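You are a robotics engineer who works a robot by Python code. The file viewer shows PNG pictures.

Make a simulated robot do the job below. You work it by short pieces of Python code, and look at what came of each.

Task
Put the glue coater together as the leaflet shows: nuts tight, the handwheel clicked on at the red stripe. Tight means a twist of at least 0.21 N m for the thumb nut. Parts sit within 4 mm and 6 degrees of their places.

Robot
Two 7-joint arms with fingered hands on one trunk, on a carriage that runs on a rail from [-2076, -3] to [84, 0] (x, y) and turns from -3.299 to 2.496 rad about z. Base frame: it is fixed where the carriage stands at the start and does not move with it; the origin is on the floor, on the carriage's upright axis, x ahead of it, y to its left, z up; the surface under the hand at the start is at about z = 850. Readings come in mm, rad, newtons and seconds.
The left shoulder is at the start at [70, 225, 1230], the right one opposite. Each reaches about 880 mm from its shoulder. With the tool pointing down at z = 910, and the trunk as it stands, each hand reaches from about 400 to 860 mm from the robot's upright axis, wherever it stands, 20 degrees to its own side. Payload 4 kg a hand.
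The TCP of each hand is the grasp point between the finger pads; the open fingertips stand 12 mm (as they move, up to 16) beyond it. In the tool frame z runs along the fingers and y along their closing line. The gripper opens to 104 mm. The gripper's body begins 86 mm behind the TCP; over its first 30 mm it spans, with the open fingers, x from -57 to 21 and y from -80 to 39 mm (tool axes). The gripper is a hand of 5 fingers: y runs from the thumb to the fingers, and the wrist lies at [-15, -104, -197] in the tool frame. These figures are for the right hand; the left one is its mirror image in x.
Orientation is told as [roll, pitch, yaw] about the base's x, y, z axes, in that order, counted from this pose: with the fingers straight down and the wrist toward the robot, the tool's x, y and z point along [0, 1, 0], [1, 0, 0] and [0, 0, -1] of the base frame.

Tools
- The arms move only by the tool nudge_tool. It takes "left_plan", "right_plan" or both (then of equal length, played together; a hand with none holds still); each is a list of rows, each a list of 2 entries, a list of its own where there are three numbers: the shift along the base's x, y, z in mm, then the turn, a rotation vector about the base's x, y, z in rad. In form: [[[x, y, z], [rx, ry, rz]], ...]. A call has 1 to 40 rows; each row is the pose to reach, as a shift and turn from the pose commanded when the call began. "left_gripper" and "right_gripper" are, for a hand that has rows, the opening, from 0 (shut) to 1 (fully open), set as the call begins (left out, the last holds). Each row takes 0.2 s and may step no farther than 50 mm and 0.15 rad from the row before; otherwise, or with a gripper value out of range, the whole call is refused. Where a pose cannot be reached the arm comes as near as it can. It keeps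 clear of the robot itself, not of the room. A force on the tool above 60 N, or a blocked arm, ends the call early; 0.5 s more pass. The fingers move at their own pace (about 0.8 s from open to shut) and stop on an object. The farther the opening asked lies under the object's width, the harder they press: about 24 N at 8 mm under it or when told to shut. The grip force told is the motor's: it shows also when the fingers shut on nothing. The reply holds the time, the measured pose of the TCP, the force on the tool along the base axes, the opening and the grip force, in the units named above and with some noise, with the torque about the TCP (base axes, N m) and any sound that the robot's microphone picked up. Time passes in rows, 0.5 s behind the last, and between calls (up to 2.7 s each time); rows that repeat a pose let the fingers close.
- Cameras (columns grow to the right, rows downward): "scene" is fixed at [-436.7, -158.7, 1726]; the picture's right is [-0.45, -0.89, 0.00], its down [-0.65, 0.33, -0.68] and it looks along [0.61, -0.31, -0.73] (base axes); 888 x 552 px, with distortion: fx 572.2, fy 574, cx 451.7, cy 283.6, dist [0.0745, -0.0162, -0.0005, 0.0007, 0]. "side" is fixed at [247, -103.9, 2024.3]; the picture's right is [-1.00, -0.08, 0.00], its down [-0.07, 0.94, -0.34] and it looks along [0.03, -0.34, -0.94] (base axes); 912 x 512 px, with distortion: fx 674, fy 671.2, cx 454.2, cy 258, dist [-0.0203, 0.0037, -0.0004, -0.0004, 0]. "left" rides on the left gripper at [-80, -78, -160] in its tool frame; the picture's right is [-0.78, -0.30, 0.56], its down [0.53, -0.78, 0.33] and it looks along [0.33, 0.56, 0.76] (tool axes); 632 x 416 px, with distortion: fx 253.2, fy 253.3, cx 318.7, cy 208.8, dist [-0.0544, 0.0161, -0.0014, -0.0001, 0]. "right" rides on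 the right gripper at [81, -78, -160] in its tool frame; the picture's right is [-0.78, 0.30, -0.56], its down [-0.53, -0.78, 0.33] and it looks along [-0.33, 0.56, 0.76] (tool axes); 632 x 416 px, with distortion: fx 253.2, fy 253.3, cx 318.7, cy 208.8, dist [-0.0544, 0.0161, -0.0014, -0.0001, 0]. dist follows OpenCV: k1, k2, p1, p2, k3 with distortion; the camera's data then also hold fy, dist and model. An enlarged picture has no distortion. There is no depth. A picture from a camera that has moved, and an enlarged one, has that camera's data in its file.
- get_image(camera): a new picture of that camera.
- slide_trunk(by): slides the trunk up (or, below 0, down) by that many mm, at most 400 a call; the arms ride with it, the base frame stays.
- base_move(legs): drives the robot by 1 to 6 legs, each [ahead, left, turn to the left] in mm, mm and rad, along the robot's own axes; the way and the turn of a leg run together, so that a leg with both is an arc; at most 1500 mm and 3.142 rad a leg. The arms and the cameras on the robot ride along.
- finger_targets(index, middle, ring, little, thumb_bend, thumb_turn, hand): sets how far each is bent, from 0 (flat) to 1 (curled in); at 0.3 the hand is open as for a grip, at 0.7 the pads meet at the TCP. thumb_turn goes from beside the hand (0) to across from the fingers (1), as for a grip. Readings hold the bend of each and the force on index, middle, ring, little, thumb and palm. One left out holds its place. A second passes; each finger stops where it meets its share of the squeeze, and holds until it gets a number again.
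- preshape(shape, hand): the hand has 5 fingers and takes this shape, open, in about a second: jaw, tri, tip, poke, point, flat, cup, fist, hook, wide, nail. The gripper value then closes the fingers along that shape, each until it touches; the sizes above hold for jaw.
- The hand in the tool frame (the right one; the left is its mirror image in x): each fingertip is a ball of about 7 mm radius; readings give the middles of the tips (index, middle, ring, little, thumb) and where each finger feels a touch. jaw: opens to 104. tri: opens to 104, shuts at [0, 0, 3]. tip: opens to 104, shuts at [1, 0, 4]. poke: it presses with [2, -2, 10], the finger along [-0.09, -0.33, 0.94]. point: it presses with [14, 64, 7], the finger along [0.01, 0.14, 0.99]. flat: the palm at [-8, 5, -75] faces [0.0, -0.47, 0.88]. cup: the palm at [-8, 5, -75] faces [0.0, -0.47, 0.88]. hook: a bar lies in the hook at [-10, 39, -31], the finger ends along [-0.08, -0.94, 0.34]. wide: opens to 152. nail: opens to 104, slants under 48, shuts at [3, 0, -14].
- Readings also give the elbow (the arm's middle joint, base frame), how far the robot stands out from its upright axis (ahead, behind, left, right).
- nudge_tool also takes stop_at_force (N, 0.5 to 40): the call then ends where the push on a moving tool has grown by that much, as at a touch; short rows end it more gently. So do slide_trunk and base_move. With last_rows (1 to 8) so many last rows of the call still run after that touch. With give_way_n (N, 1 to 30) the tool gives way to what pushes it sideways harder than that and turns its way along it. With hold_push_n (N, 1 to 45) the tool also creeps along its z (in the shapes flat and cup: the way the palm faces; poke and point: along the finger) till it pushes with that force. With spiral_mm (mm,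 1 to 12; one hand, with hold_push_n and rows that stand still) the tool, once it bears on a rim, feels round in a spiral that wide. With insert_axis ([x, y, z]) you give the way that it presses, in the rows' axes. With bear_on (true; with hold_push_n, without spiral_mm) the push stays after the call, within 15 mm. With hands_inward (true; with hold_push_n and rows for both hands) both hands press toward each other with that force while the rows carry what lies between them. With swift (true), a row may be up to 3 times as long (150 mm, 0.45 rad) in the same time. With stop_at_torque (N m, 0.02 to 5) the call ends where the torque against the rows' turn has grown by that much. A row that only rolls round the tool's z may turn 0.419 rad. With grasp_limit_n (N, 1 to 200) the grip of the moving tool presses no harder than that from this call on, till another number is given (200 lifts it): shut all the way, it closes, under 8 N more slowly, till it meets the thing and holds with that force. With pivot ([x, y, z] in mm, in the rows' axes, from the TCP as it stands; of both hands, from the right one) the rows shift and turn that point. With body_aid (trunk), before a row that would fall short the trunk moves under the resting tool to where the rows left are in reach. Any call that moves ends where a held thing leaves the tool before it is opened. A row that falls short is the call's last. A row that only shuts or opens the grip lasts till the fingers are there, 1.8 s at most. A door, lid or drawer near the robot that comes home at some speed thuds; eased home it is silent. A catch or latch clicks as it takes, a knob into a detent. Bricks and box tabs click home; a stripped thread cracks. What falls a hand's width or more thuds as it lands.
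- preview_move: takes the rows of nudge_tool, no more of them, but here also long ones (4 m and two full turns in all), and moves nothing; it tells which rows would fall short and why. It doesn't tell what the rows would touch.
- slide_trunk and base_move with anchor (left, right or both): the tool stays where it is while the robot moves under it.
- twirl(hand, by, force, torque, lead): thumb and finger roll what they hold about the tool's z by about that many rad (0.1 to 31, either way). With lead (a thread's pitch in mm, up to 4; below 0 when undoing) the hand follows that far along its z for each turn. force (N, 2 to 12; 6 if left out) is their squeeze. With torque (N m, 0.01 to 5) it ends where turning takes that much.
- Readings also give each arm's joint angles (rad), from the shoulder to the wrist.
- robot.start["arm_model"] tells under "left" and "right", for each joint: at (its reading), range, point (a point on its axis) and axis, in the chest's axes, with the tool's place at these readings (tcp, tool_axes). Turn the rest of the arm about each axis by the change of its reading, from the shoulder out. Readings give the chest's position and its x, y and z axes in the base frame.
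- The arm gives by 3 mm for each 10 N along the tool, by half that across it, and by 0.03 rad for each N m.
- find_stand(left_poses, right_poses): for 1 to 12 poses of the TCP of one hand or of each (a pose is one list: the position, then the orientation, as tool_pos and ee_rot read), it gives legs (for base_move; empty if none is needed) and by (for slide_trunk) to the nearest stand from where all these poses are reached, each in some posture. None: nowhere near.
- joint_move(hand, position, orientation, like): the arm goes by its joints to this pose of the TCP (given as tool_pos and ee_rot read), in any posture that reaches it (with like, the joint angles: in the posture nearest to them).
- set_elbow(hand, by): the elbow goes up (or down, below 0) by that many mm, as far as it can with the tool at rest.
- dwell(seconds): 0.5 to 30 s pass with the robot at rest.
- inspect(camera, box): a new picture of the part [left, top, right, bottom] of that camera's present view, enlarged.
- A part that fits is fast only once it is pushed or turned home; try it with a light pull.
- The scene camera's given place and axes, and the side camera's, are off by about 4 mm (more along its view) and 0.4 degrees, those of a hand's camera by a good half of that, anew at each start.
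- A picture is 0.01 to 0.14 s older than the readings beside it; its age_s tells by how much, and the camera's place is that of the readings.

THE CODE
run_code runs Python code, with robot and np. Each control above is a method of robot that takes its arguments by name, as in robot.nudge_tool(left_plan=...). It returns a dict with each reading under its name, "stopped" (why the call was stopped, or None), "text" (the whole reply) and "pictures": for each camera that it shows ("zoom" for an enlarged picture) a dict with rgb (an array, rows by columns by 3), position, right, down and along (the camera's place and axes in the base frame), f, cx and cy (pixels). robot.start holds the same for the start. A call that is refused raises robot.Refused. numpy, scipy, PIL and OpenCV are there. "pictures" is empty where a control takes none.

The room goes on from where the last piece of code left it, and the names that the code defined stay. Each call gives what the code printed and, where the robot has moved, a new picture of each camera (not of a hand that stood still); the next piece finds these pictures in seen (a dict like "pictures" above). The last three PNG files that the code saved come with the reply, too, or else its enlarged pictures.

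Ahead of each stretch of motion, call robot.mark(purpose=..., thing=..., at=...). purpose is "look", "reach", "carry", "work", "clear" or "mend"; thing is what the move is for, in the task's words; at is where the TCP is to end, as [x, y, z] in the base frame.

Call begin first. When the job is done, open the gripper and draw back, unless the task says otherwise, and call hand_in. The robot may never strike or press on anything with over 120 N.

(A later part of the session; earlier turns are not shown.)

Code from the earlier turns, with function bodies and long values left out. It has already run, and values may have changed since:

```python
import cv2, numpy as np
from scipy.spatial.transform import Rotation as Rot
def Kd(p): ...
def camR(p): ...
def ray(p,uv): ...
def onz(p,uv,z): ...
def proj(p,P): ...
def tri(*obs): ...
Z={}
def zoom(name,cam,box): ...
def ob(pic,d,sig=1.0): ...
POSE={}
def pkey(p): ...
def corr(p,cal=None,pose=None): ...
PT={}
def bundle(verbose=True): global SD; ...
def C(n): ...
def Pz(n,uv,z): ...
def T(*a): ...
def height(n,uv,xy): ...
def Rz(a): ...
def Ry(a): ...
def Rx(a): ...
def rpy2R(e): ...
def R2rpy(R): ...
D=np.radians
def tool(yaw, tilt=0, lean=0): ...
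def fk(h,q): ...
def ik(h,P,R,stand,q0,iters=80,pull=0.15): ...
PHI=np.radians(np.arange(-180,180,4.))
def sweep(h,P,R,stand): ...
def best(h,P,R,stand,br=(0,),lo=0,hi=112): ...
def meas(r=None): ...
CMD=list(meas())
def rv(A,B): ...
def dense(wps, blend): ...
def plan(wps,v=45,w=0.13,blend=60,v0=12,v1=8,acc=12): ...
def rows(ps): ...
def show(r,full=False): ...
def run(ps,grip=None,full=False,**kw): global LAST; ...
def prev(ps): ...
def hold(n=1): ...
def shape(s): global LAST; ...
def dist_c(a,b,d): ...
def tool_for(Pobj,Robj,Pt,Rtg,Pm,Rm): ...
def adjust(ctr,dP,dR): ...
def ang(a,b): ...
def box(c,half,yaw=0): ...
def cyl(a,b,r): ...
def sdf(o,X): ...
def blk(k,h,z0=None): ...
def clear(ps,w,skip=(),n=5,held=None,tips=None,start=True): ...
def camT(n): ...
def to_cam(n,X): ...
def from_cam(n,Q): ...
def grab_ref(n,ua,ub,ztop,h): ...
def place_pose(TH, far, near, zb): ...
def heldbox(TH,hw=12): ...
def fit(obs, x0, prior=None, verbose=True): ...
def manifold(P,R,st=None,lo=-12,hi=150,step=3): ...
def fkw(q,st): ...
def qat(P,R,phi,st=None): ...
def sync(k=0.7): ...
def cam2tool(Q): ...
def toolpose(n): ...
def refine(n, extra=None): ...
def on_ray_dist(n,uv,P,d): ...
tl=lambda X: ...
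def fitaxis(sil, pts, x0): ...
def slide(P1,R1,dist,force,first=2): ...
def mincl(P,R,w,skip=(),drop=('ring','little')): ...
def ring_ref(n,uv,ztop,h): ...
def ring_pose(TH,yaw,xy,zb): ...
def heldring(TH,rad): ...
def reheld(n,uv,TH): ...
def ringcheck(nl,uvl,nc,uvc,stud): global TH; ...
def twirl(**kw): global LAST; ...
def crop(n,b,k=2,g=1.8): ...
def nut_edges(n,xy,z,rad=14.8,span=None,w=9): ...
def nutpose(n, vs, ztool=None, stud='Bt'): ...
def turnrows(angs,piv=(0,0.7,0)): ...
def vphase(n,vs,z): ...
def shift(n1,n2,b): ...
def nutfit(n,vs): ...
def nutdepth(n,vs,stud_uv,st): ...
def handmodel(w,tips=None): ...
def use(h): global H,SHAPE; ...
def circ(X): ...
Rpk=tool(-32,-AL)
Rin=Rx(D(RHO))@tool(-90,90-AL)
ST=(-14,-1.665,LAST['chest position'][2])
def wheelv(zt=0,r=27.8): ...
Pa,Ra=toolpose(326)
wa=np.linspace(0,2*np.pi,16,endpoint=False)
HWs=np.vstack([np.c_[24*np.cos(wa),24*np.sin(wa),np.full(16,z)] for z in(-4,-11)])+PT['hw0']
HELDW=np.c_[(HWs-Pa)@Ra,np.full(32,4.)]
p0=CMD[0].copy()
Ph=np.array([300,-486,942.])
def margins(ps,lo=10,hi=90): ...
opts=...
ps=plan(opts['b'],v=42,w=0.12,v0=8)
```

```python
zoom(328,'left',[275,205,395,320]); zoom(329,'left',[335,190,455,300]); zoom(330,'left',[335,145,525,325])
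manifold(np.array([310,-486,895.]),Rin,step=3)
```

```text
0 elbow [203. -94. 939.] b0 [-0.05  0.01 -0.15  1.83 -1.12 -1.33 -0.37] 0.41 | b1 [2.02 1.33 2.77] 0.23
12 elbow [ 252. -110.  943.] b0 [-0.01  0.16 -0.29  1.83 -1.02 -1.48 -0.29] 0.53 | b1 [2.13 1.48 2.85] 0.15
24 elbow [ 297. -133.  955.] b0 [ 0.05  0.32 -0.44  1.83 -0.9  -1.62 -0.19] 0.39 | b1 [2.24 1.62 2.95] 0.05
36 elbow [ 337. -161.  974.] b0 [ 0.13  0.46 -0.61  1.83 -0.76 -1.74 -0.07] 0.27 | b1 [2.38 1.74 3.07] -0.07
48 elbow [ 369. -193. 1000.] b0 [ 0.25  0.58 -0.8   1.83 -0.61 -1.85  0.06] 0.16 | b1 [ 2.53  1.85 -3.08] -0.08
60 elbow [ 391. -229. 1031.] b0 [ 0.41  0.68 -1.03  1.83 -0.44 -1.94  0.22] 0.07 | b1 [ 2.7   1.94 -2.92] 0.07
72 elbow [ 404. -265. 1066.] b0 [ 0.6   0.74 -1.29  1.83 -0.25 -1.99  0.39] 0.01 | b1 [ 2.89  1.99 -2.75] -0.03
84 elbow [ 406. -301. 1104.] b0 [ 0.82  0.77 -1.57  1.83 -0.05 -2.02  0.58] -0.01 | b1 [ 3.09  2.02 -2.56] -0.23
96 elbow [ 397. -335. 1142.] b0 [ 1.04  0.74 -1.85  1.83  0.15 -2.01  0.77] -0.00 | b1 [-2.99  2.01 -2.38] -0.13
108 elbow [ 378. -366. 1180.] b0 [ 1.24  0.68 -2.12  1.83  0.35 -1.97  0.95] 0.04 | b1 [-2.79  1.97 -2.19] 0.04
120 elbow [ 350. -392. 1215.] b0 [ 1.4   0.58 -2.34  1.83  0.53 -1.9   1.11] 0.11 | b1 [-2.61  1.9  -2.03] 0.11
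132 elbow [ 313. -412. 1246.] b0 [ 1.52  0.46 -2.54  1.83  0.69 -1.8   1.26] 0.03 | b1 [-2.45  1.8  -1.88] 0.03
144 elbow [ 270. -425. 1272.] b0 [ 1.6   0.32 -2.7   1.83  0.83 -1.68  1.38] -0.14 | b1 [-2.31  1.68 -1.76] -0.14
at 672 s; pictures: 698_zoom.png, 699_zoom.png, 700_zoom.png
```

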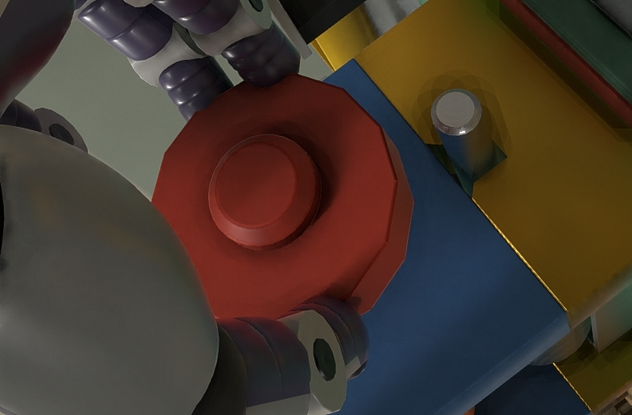

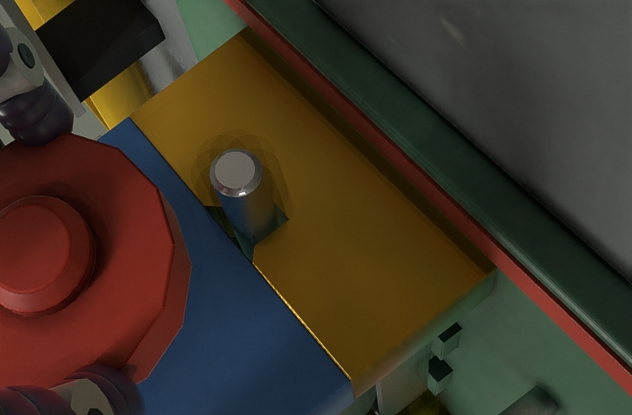

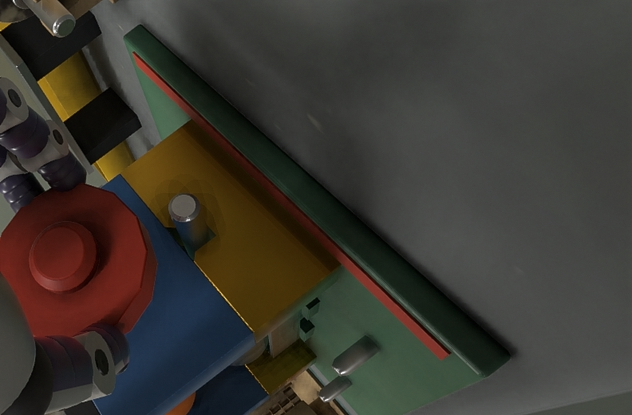

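```python
print({k:PT[k].round(1) for k in PT if not k.startswith('hwv')})
for k in ['cA','cB','cC','cD','pinC','pinA']: print(k,proj(C(330),[PT[k]]))
blk=np.array([[352.3,-440.6,862.3],[352.3,-528.6,862.3],[352.3,-440.6,904.5],[352.3,-528.6,904.5]])
print(proj(C(329),blk))
im=np.hstack([crop(330,(110,10,190,70),5),crop(330,(445,325,525,385),5)])
im2=np.hstack([crop(330,(305,330,385,410),5),crop(329,(195,135,275,215),5)])
im3=crop(328,(140,55,430,335),2)
from PIL import Image
Image.fromarray(np.vstack([im,im2])).save('a.png'); Image.fromarray(crop(328,(140,55,430,335),3)).save('b.png'); Image.fromarray(crop(326,(140,55,430,335),3)).save('c.png')
```

```text
{'Ab': array([ 574.1, -454.4,  862.3]), 'At': array([ 573.9, -454.3, 1010.1]), 'Bb': array([ 574.4, -514.3,  862.3]), 'Bt': array([ 574.3, -514.3, 1010.2]), 'Cb': array([ 364.3, -454.7,  862.3]), 'Ct': array([ 364.2, -454.6, 1010.2]), 'Db': array([ 364.6, -514.6,  862.3]), 'Dt': array([ 364.4, -514.6, 1010.1]), 'T1a': array([ 710.3, -610.1,  909.1]), 'T1b': array([ 706.9, -653.1,  909.1]), 'T1c': array([ 556.4, -642.9,  909.1]), 'T1d': array([ 558.7, -599.4,  909.1]), 'T2a': array([ 524.8, -640.5,  909.1]), 'T2b': array([ 525.3, -683.6,  909.1]), 'T2c': array([ 374.7, -685.3,  909.1]), 'b1a': array([ 129.6, -412.7,  914.9]), 'b1b': array([ 128.6, -472.7,  914.9]), 'b2a': array([  82.8, -402.9,  914.9]), 'b2b': array([  82.8, -462.9,  914.9]), 'cA': array([ 602.7, -390.2,  862.2]), 'cB': array([ 602.5, -576.9,  862.3]), 'cC': array([ 335.2, -390.8,  862.1]), 'hw': array([-114.8, -611. ,  870.6]), 'n1': array([ -72.8, -464.2,  864.8]), 'n2': array([-133.7, -465.7,  864.8]), 'n3': array([ -79.3, -413. ,  864.8]), 'n4': array([-144.4, -406.1,  864.8]), 'pinA': array([ 529. , -418.9,  882.1]), 'pinB': array([ 529.1, -550.2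,  882.2]), 'pinC': array([ 409.2, -418.7,  882.2]), 'pinD': array([ 409.1, -549.9,  882.2]), 'sp1': array([ -54.8, -595.9,  862.1]), 'sp2': array([ -84.8, -556. ,  862. ]), 'sp3': array([ -80.9, -511.4,  862.1]), 'sp4': array([-132.5, -541.7,  862.1]), 'tr1': array([ 681.2, -395.2,  873. ]), 'tr2': array([ 621.6, -397.3,  873.1]), 'tr3': array([ 630.8, -576.4,  873. ]), 'tr4': array([ 689.2, -573.5,  873. ]), 'y1a': array([ 301.7, -434.1,  892.4]), 'y1b': array([ 242.4, -425.3,  892.3]), 'y2a': array([ 177.4, -409.2,  892.3]), 'y2b': array([ 179.9, -469.2,  892.3]), 'T2d': array([ 373.7, -642.6,  909.1]), 'cD': array([ 335.4, -577.7,  862.1]), 'p1a': array([  28.8, -402.9,  862.2]), 'p1b': array([  28.9, -462.9,  862.2]), 'p2a': array([ -25.2, -403. ,  862.2]), 'p2b': array([ -25.1, -463. ,  862.2]), 'q_f-': array([ 379.4, -510.2,  905.8]), 'q_n+': array([ 560.2, -456.5,  903. ]), 'q_n-': array([ 380.7, -451.5,  906.8]), 'q2_f-': array([ 383.2, -517.1,  887.6]), 'q2_n+': array([ 558.9, -453.9,  887.1]), 'q2_n-': array([ 382. , -462.3,  875.9]), 'orE+': array([ 238.3, -604.8,  885. ]), 'orE-': array([  -9.9, -605.6,  885. ]), 'stE+': array([ 238.4, -531.3,  885.2]), 'stE-': array([ -28.6, -531.2,  885.2]), 'A969': array([ 573.9, -454.3,  969.1]), 'B969': array([ 574.3, -514.3,  969.1]), 'C969': array([ 364.2, -454.6,  969.1]), 'D969': array([ 364.4, -514.6,  969.1]), 'hw0': array([-115.1, -611.1,  865.2])}
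cA [[370.43 429.24]]
cB [[195.99 229.83]]
cC [[480.86 377.13]]
cD [[124.43  39.15]]
pinC [[335.97 370.86]]
pinA [[321.11 398.39]]
[[500.34 269.64]
 [250.46  26.4 ]
 [351.69 383.69]
 [129.71 117.43]]
at 672 s; pictures: a.png, b.png, c.png
```

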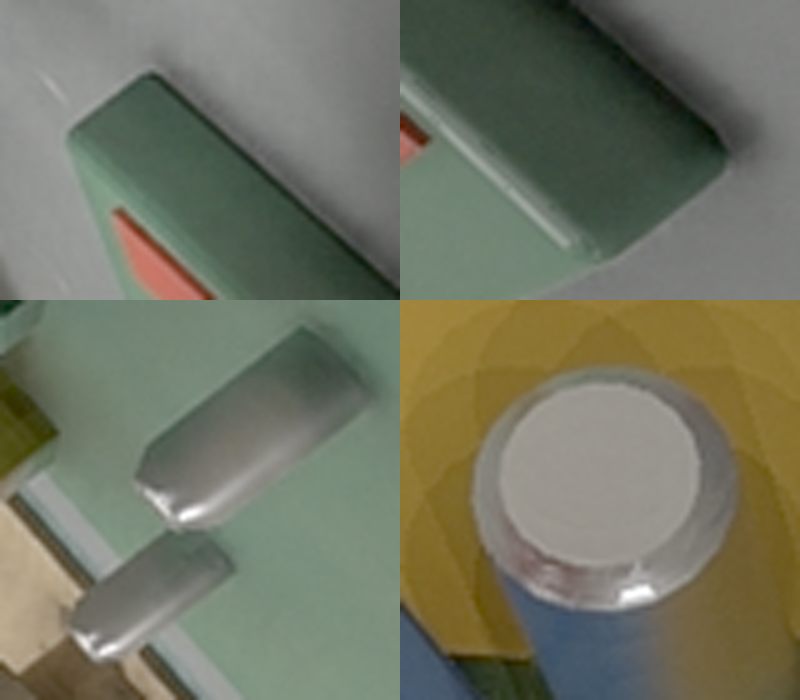

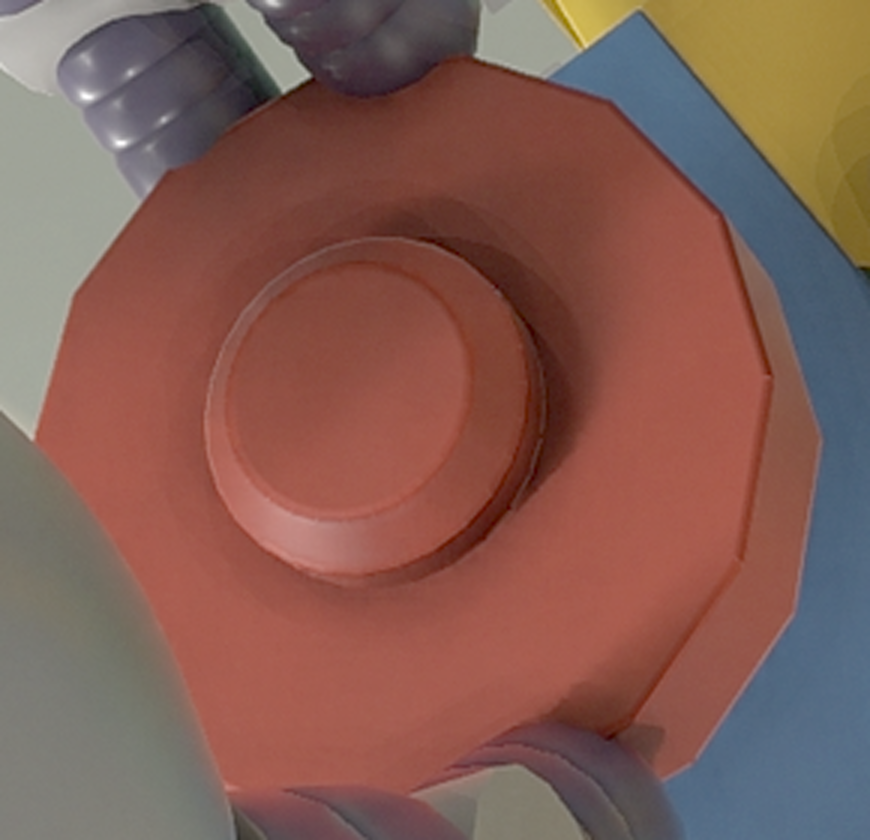

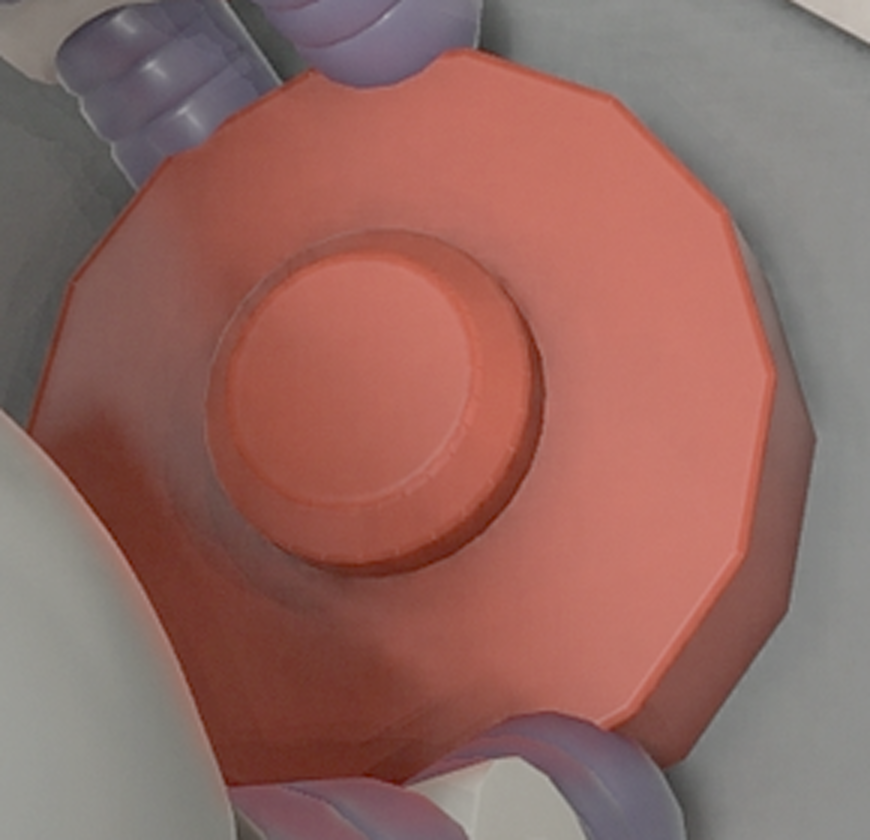

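```python
cv=lambda p:(p[0]/3+140-0.33,p[1]/3+55-0.33)
VT=wheelv(0); VB=wheelv(-14.9)
def wobs(n,top,bot,cap): return [(n,VT[j],np.array(cv(uv))) for j,uv in top.items()]+[(n,VB[j],np.array(cv(uv))) for j,uv in bot.items()]+([(n,(0,0,CAPH),np.array(cv(cap)))] if cap else [])
POSE[pkey(Z[326])]=np.zeros(6)
o326=dict(top={12:(470,48),11:(615,97),10:(726,211),9:(774,376),8:(745,553),7:(634,712),1:(72,283)},bot={9:(815,438),8:(789,609),7:(684,760)})
Pw,Rw=fit(wobs(326,cap=None,**o326),(PT['hw0'],np.eye(3)))
o_,v_=ray(C(326),cv((351,380))); 
for h in (5,6,7,8,9): print(h,proj(C(326),Pw+Rw@[0,0,h])[0]-cv((351,380)))
# camera pose at the hover
ob(330,{'cD':(123.6,36.8),'cC':(483,377),'pinC':(336,371),'pinA':(321.5,398.5)})
for k,p in zip(['yC0','yD0','yC1','yD1'],blk): PT[k]=p
ob(329,{'yC0':(497,268),'yD0':(247,27),'yC1':(353,384),'yD1':(131,117)},2.0)
print(pkey(Z[328]),pkey(Z[329]),pkey(Z[330])); refine(330)
o_,v_=ray(C(329),(234.8,169.8)); 
for x in (325,326,327): print('shaft',o_+v_*(x-o_[0])/v_[0])
print(T((329,(234.8,169.8)),(324,(550,268)),(318,(402,211)),(319,(487,306))))
```

```text
fit [-114.76 -612.4   866.15] rpy [-0.1  -0.15 -0.45] res [0.6 0.2 0.1 0.5 0.4 0.1 0.3 0.4 0.3 0.6]
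5 [3.32 2.17]
6 [1.74 0.66]
7 [ 0.15 -0.87]
8 [-1.46 -2.4 ]
9 [-3.09 -3.96]
('left', np.float64(123.9), np.float64(-400.1), np.float64(927.1)) ('left', np.float64(123.9), np.float64(-400.1), np.float64(927.1)) ('left', np.float64(123.9), np.float64(-400.1), np.float64(927.1))
pose corr [0.19 0.21 0.52 0.06 0.2  0.42] res [1.4 1.2 0.2 0.3 1.8 1.7 0.8 1. ]
shaft [ 325.   -486.11  896.19]
shaft [ 326.   -486.53  896.05]
shaft [ 327.   -486.94  895.91]
(array([ 325.4 , -486.1 ,  895.79]), [0.4, 0.5, 0.3, 0.6])
at 672 s; pictures: none, as the robot has not moved
```

```python
CAPH=6.7
SH=np.array([325.4,-486.2,896.0])
o328=dict(top={12:(463,56),11:(612,102),10:(722,213),9:(770,377),8:(743,561),7:(632,722),1:(75,296)},bot={10:(773,283),9:(821,438),8:(795,611),7:(694,763)},cap=(349,390))
P6,R6=toolpose(326); Pa,Ra=toolpose(328)
P0w=Pa+Ra@(R6.T@(Pw-P6)); R0w=Ra@R6.T@Rw
print('if unmoved: top',P0w,'axis',-R0w[:,2])
Pw8,Rw8=fit(wobs(328,**o328),(P0w,R0w))
print('now: top',Pw8,'axis',-Rw8[:,2],'mouth',Pw8+Rw8@[0,0,-14.9]); print('tool',Pa,rv(Ra,CMD[1])*1e3,'cmd',CMD[0])
WT=(Ra.T@(Pw8-Pa),Ra.T@Rw8)   # wheel in the tool frame
mouth_t=WT[0]+WT[1]@[0,0,-14.9]; print('mouth in tool',mouth_t,'axis',-WT[1][:,2])
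ax=np.array([592.6,-483.3,896.5])-SH; ax/=np.linalg.norm(ax); print(ax)
```

```text
if unmoved: top [ 298.77 -486.01  941.26] axis [ 1. -0. -0.]
fit [ 298.95 -485.49  941.69] rpy [ 87.36 -17.63 -88.78] res [0.2 0.4 0.1 0.3 0.3 0.3 0.  0.  0.2 0.2 0.2 0.2]
now: top [ 298.95 -485.49  941.69] axis [ 1.    0.01 -0.04] mouth [ 313.84 -485.38  941.03]
tool [ 299.68 -485.23  941.55] [ 1.67 -4.79 -4.64] cmd [ 300. -486.  942.]
mouth in tool [ 3.38  0.22 13.76] axis [0.23 0.   0.97]
[1.   0.01 0.  ]
at 672 s; pictures: none, as the robot has not moved
```

```python
zoom(331,'scene',[415,320,460,365])
o,Rc=camT(328)
from PIL import ImageDraw
def boxdraw(n,hx,hy,z0,z1,o,Rc,name,k=1):
    im=Image.fromarray(crop(n,(0,0,Z[n]['rgb'].shape[1],Z[n]['rgb'].shape[0]),1)); d=ImageDraw.Draw(im)
    cs=np.array([[a*hx,b*hy,c] for a in(-1,1) for b in(-1,1) for c in(z0,z1)]); uv=proj(C(n),cs@Rc.T+o)
    for i in range(8):
        for j in range(i):
            if (cs[i]!=cs[j]).sum()==1: d.line([tuple(uv[i]),tuple(uv[j])],fill=(255,255,0))
    im.save(name)
boxdraw(331,12,12,-24,0,o,Rc,'a.png')
o2,Rc2=camT(316); boxdraw(317,12,12,-24,0,o2,Rc2,'b.png')
```

```text
at 672 s; pictures: a.png, b.png
```

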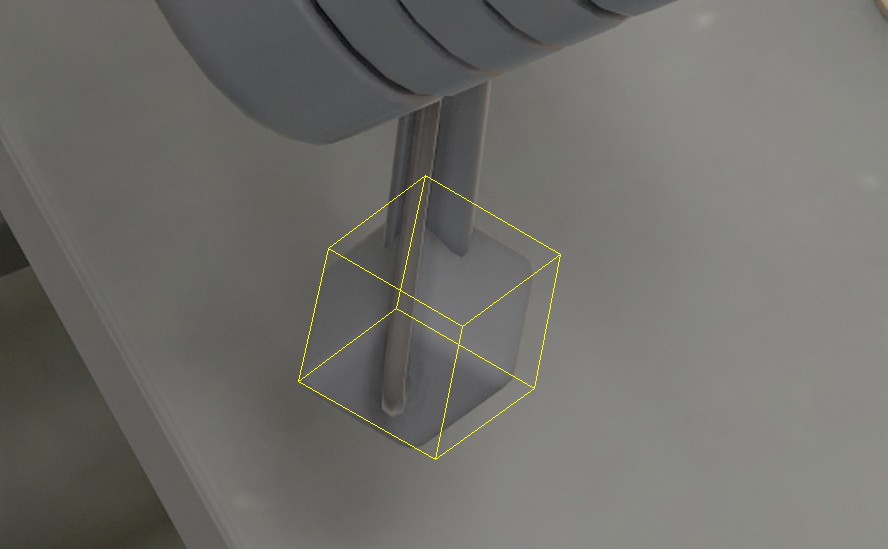

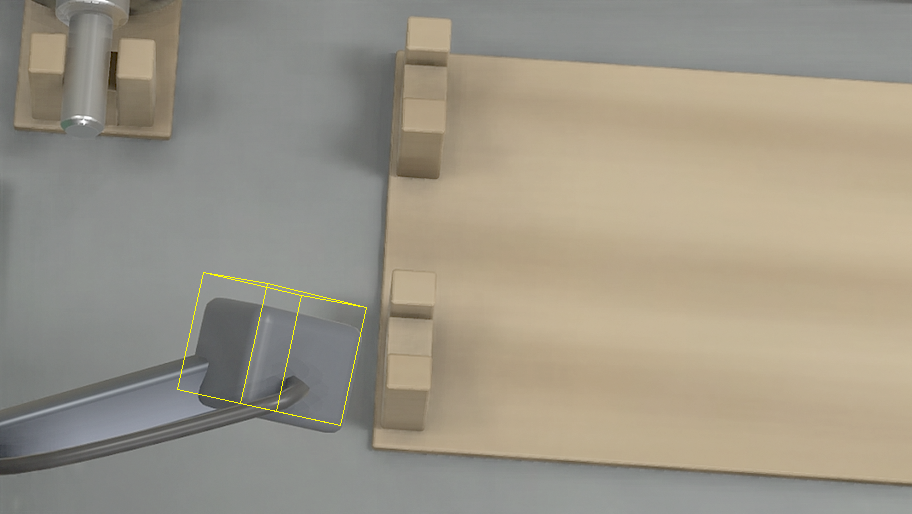

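```python
mouth=Pw8+Rw8@[0,0,-14.9]; aw=-Rw8[:,2]
dr=np.cross(aw,ax)*0.75; print(np.degrees(dr))
dR=Rot.from_rotvec(dr+ax*D(1.0)).as_matrix()
goal=SH-ax*4.0
P1,R1=adjust(mouth,goal-mouth,dR); print(P1)
ps=plan([(P1+[-1.5,0,18],R1,10),(P1,R1)],v=14,v0=8,v1=4,acc=5)
prev(ps+[(P1+ax*d,R1) for d in (8,16,24)]); clear(ps+[(P1+ax*22,R1)],48,skip=('hw','hwcap'),n=7)
Rt=dR@Ra; Pt=goal-Rt@mouth_t; oc=Pt+Rt@(Ra.T@(o-Pa)); Rc1=dR@Rc
cs=np.array([[a*12,b*12,c] for a in(-1,1) for b in(-1,1) for c in(-24,0)]); print('cam bottom',(cs@Rc1.T+oc)[:,2].min())
q,m,el=sweep('left',P1,R1,ST); i=np.argmin(abs(np.degrees(PHI)-120)); print(q[0,i-2:i+3])
```

```text
[ 0.02 -1.97  0.15]
[ 307.54 -486.91  896.48]
8 rows: every row is in reach
clearance: bench -0.8 cambox r5 | post219-531 0.3 index0 r5 | y1 8.9 middle2 r6 | base 10.0 index2 r6 | b2 11.2 middle2 r6 | steelS 16.1 thumb3 r6 | studD 17.2 middle2 r6
cam bottom 858.1080097175923
[[ 1.29  0.63 -2.2   1.81  0.42 -1.97  0.98]
 [ 1.34  0.59 -2.27  1.81  0.49 -1.94  1.03]
 [ 1.39  0.56 -2.34  1.81  0.55 -1.91  1.09]
 [ 1.43  0.52 -2.41  1.81  0.6  -1.88  1.14]
 [ 1.47  0.48 -2.47  1.81  0.66 -1.85  1.18]]
at 672 s; pictures: scene, side
```

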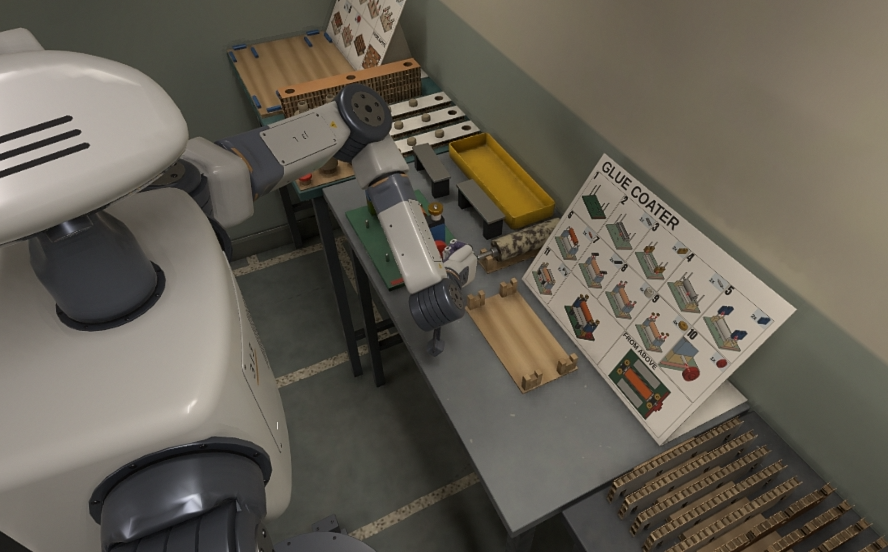

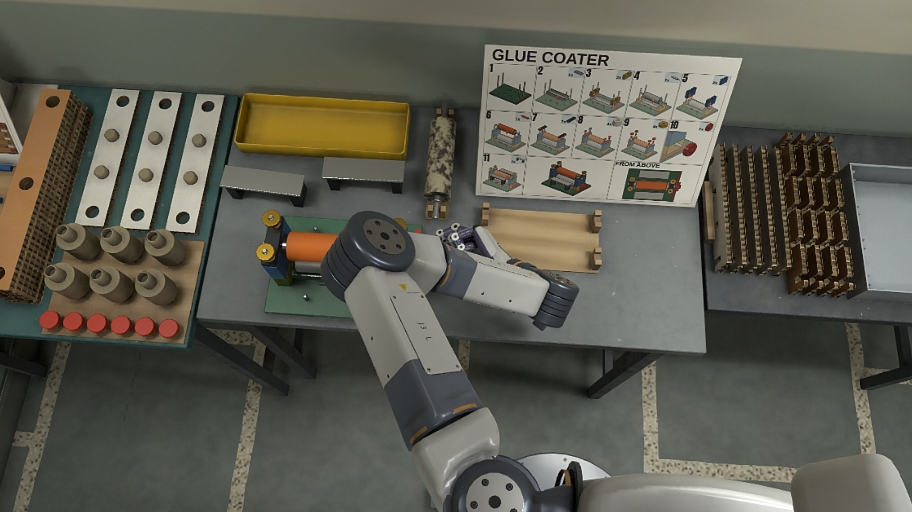

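```python
dr=np.cross(aw,ax)*0.38
dR=Rot.from_rotvec(dr-ax*D(1.0)).as_matrix()
goal=SH-ax*3.5+[0,0,0.5]
P1,R1=adjust(mouth,goal-mouth,dR); print(P1)
ps=plan([(P1+[-1.0,0,22],R1,10),(P1,R1)],v=6,v0=5,v1=3,acc=2)
clear(ps+[(P1+ax*22,R1)],48,skip=('hw','hwcap'),n=4)
Rt=dR@Ra; Pt=goal-Rt@mouth_t; oc=Pt+Rt@(Ra.T@(o-Pa)); print('cam bottom',(cs@(dR@Rc).T+oc)[:,2].min())
run(ps,stop_at_force=3,full=True)
zoom(332,'left',[275,205,395,320]); zoom(333,'left',[300,120,540,345]); zoom(334,'side',[400,225,470,290])
```

```text
[ 308.05 -486.86  897.23]
clearance: bench -0.2 cambox r9 | post219-531 3.3 index0 r9 | y1 8.4 middle2 r10 | b2 10.0 middle2 r10
cam bottom 858.8937679156973
t 674.9 stop: None | P [ 307.4 -487.8  896.9] dP [-0.65 -0.94 -0.33] dR(mrad) [ 4.96  1.55 -2.34] | F [0.2, 0.3, -1.1] T [-0.02, 0.03, 0.01] | w 42.9 gf 19.9 [9.8, 10.2, 0.0, 0.0, 19.0, 0.0]
   > left joints allow a turn about the tool's z of: [2.793, -0.349]
   tips [[-8.6, 30.7, 4.1], [7.8, 30.5, 3.1], [25.8, -5.5, -66.0], [37.0, -6.5, -69.8], [-0.9, -30.1, 2.5]] bend [0.52, 0.52, 1.0, 1.0, 0.55, 1.0] 
   q [1.304, 0.625, -2.215, 1.82, 0.417, -1.96, 1.021] elbow [365.4, -377.7, 1193.9] chest [-13.9, 0.1, 1280.0]
at 675 s; pictures: scene, left, side, 705_zoom.png, 706_zoom.png, 707_zoom.png
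```

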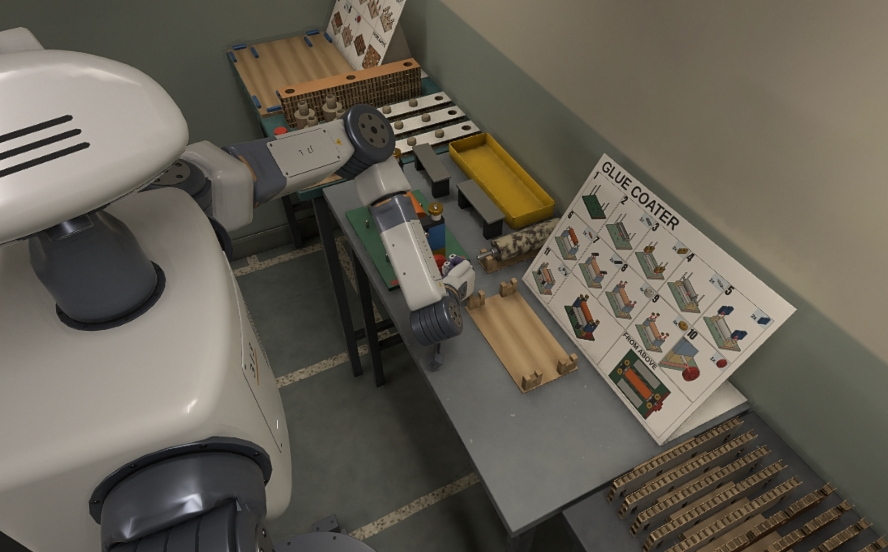

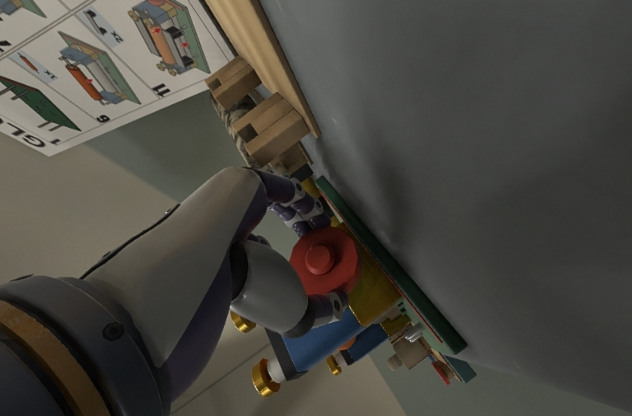

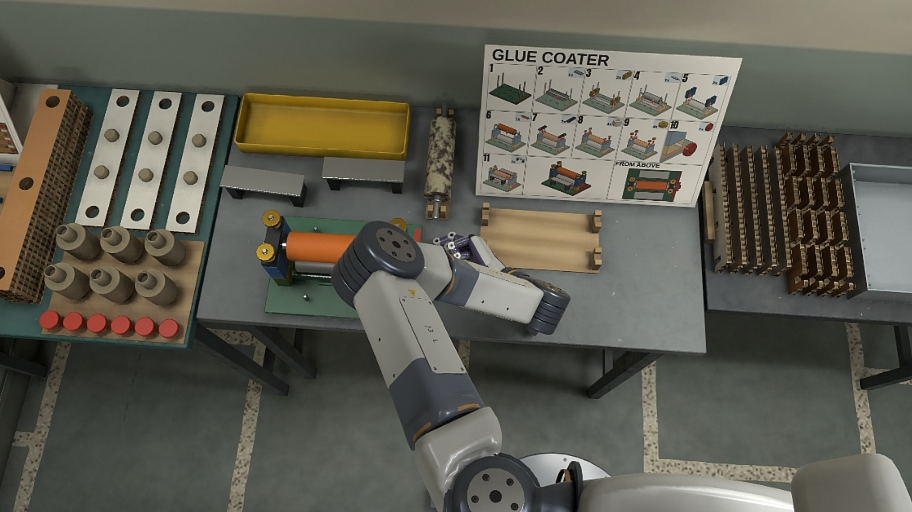

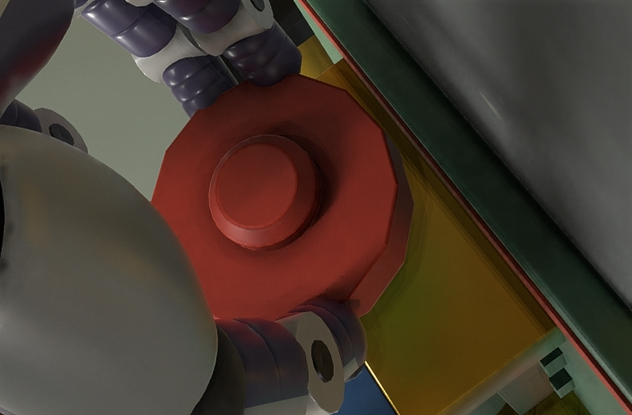

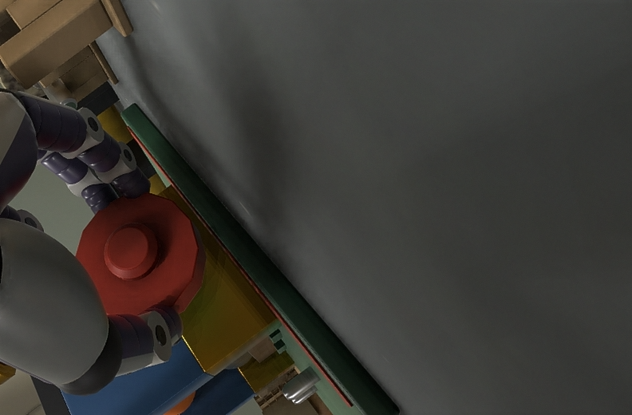

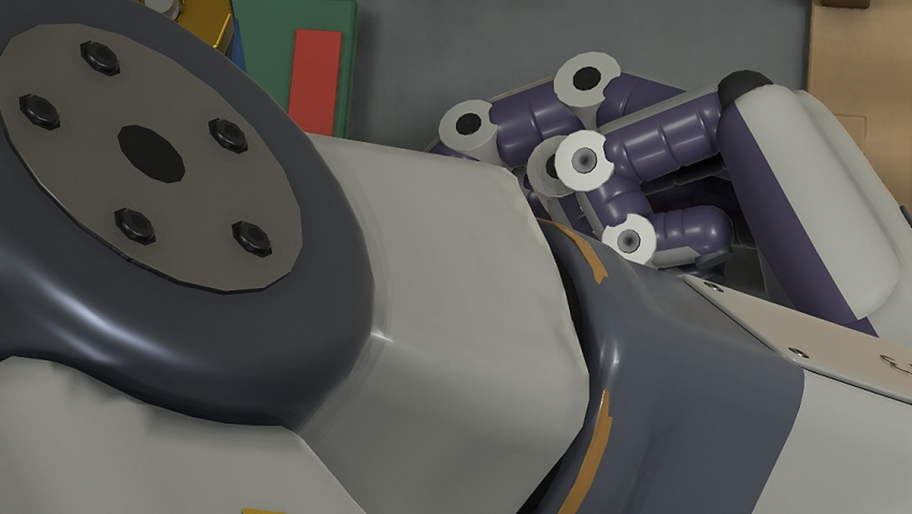

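```python
zoom(335,'left',[380,285,490,375]); 
print(proj(C(335),[PT['cC'],PT['yC0'],PT['yC1'],PT['pinC']])); print(proj(C(333),[PT['cD'],PT['yD0'],PT['yC0'],PT['yC1']])); print(proj(C(332),[PT['yD0'],PT['yC0']]))
Image.fromarray(np.hstack([crop(333,(105,90,185,200),5),crop(333,(180,300,300,410),5)])).save('a.png'); Image.fromarray(crop(332,(140,55,430,335),3)).save('b.png'); Image.fromarray(crop(335,(0,0,632,416),1)).save('c.png')
```

```text
[[395.82 326.12]
 [168.13  54.23]
 [-14.46 190.72]
 [179.25 240.64]]
[[120.1  117.54]
 [172.52 186.39]
 [279.84 320.8 ]
 [204.72 376.95]]
[[345.95  61.66]
 [561.33 331.4 ]]
at 675 s; pictures: a.png, b.png, c.png
```

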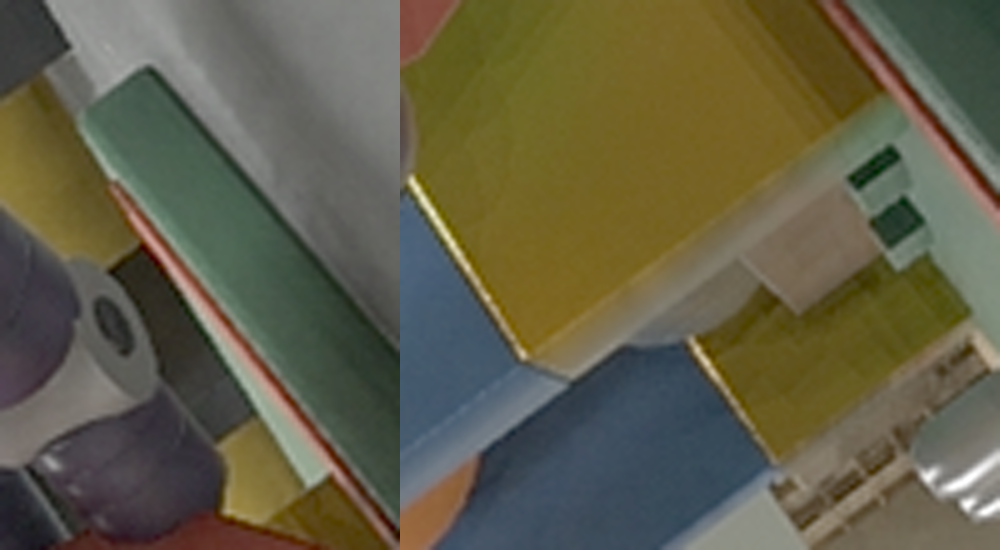

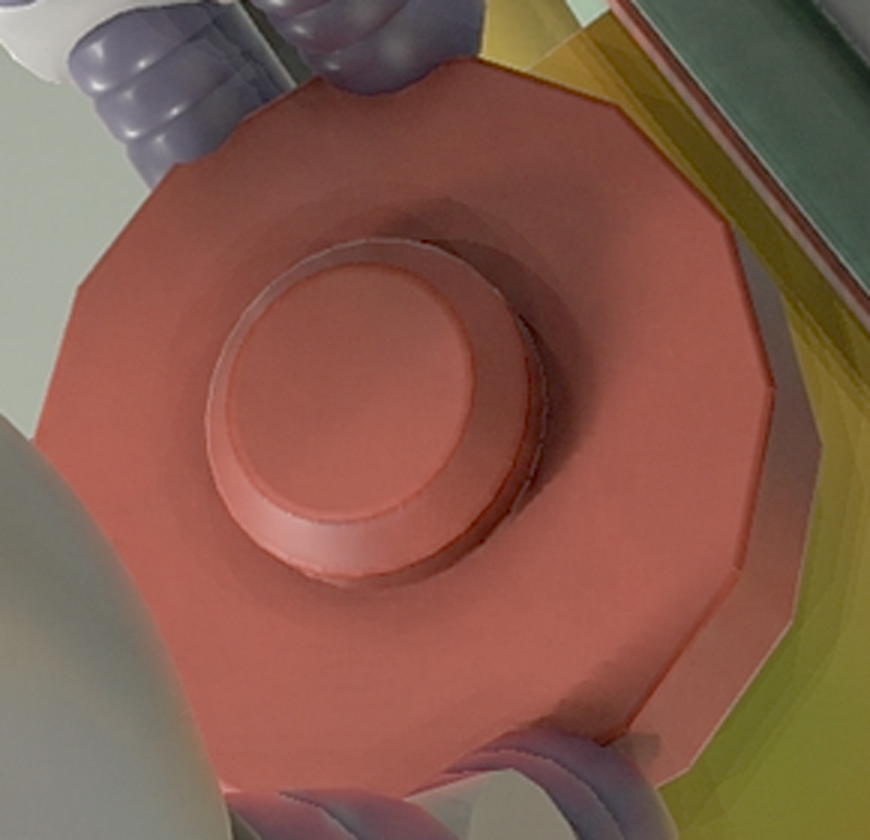

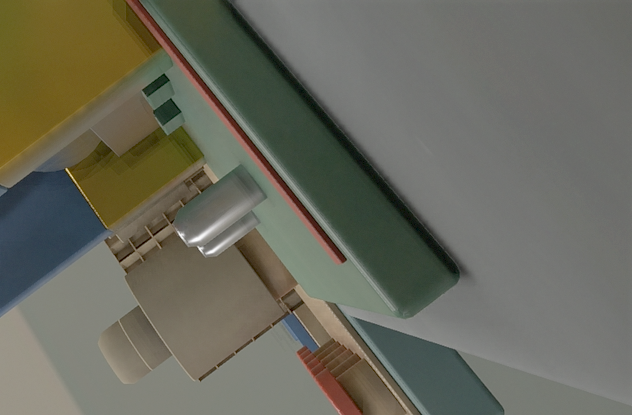

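```python
ob(333,{'yC1':(205,372.5),'yC0':(278,319.6),'cD':(120.6,114.4)}); ob(332,{'yD0':(345,58.5)},2); ob(335,{'cC':(401,319),'pinC':(181,234)},2)
refine(333); Pa,Ra=toolpose(332)
o332=dict(top={12:(470,57),11:(618,105),10:(727,221),9:(773,387),8:(740,569),7:(629,729),1:(78,290)},bot={9:(822,445),8:(793,617),7:(691,768)},cap=(351,393))
Pw8,Rw8=fit(wobs(332,**o332),(Pa+Ra@WT[0],Ra@WT[1]))
mouth=Pw8+Rw8@[0,0,-14.9]; print('mouth',mouth,'axis',-Rw8[:,2],'err',mouth-SH,'| tool',Pa,'cmd',CMD[0])
```

```text
pose corr [-0.21  1.01  0.25 -0.78  0.09  0.45] res [1.6 2.2 0.8 1.  1.5 0.7]
fit [ 305.88 -487.57  896.45] rpy [ 87.89 -17.39 -89.36] res [0.2 0.3 0.2 0.1 0.2 0.2 0.2 0.2 0.4 0.3 0.1]
mouth [ 320.77 -487.57  895.93] axis [ 1.    0.   -0.04] err [-4.63 -1.37 -0.07] | tool [ 306.38 -487.35  896.34] cmd [ 308.05 -486.86  897.23]
at 675 s; pictures: none, as the robot has not moved
```

```python
robot.mark(purpose='work',thing='handwheel',at=[329,-486,896])
P1=CMD[0]+[0,1.3,0]; x0=meas()[0][0]
ps=[(P1+ax*d,R1) for d in (1.5,3.5,5.5,7.5,10,12.5,15,17.5,20,22,24)]
run(ps,stop_at_force=5,full=True); print('advance',meas()[0][0]-x0)
zoom(336,'left',[275,205,395,320]); zoom(337,'left',[300,120,540,345])
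```

```text
(resync; short of aim by [4.85 0.5  2.47] )
t 677.6 stop: stopped in row 11 (left hand): the force on the tool changed by as much as was asked; the commanded pose now lies on the row's line, as far along as the tool got | P [ 327.2 -485.8  894.8] dP [0. 0. 0.] dR(mrad) [ 4.96  1.54 -4.34] | F [-1.2, 0.6, -1.4] T [0.03, -0.03, -0.08] | w 41.8 gf 14.9 [7.0, 8.0, 0.1, 0.0, 14.7, 0.0]
   > left joints allow a turn about the tool's z of: [2.793, -0.349]
   > heard: snap
   > stopped in row 11 (left hand): the force on the tool changed by as much as was asked; the commanded pose now lies on the row's line, as far along as the tool got
   tips [[-8.8, 27.7, 3.6], [9.2, 27.3, 3.3], [25.3, -4.7, -65.1], [35.6, -5.7, -71.2], [-2.0, -28.9, 3.5]] bend [0.54, 0.54, 1.0, 1.0, 0.55, 1.0] 
   q [1.326, 0.665, -2.251, 1.84, 0.405, -1.927, 1.028] elbow [376.5, -375.2, 1199.7] chest [-14.0, -0.3, 1278.5]
advance 19.80000000000001
at 678 s; pictures: scene, left, side, 711_zoom.png, 712_zoom.png
```

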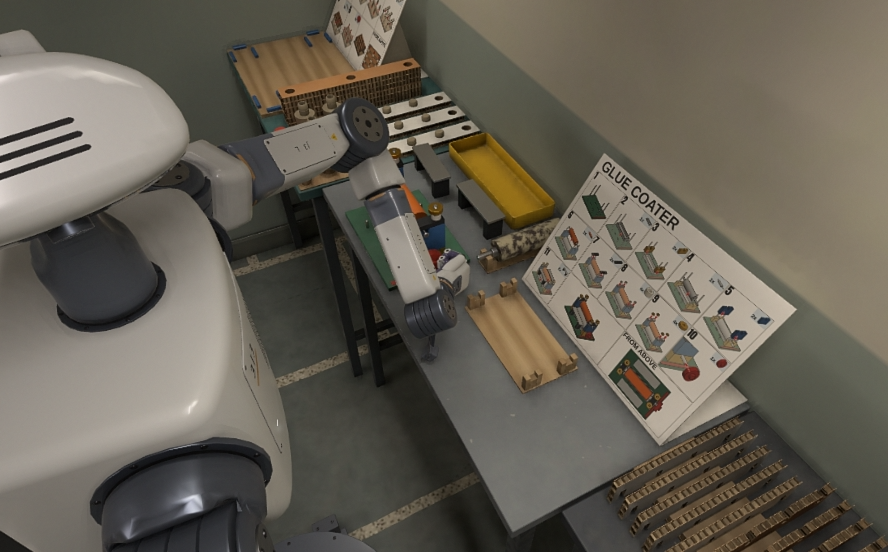

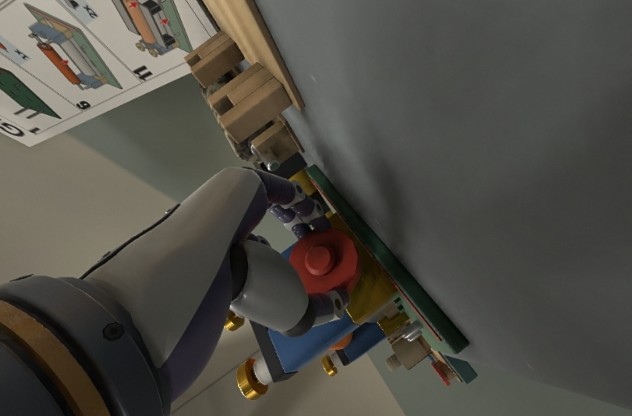

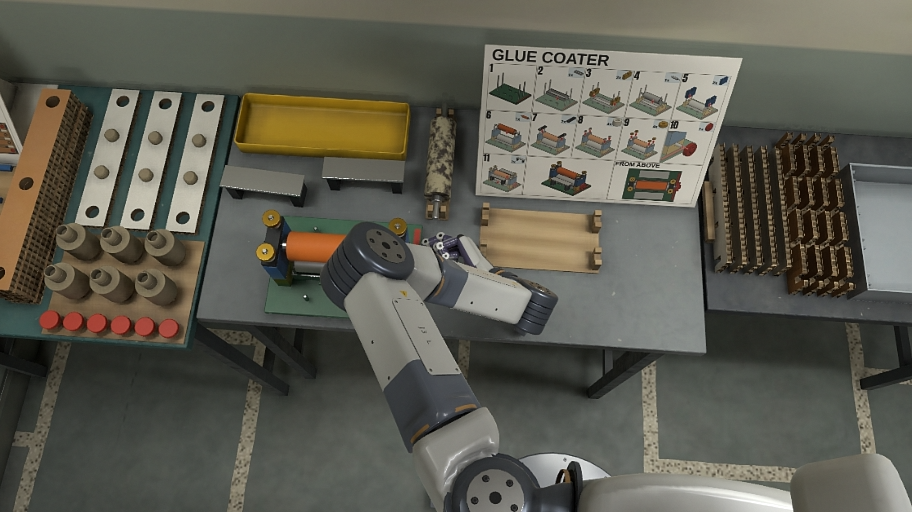

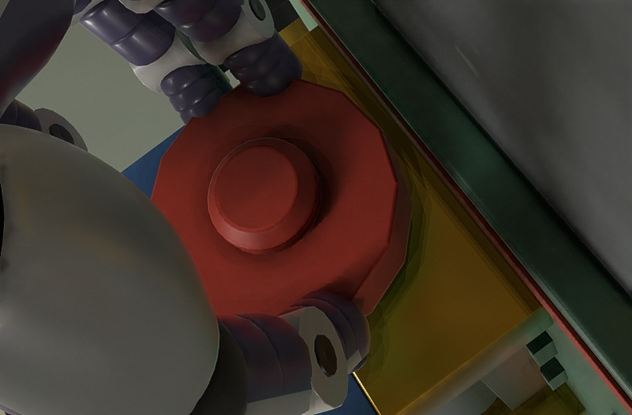

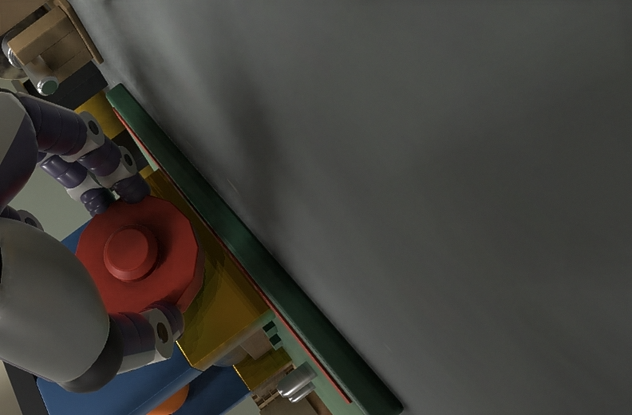

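```python
xa=meas()[0][0]
ps=[(CMD[0]-ax*d,R1) for d in (1,2,3,4,5)]
run(ps,stop_at_force=4.5,full=True); print('back',xa-meas()[0][0])
zoom(338,'left',[275,205,395,320]); zoom(339,'left',[300,120,540,345])
```

```text
t 678.9 stop: None | P [ 323.5 -486.6  895.3] dP [ 1.3  -0.75  0.51] dR(mrad) [ 4.96  1.55 -2.34] | F [1.4, -0.1, -4.2] T [-0.01, -0.02, -0.02] | w 41.8 gf 15.2 [7.7, 8.3, 0.0, 0.1, 15.0, 0.1]
   > left joints allow a turn about the tool's z of: [2.793, -0.349]
   tips [[-8.8, 27.7, 3.6], [8.5, 28.0, 3.6], [25.3, -4.7, -65.1], [35.6, -5.7, -71.2], [-2.0, -28.9, 3.5]] bend [0.53, 0.54, 1.0, 1.0, 0.55, 1.0] 
   q [1.325, 0.66, -2.246, 1.84, 0.408, -1.934, 1.028] elbow [375.3, -372.4, 1195.7] chest [-13.4, 0.4, 1277.8]
back 3.6999999999999886
at 679 s; pictures: scene, side, 715_zoom.png, 716_zoom.png
```

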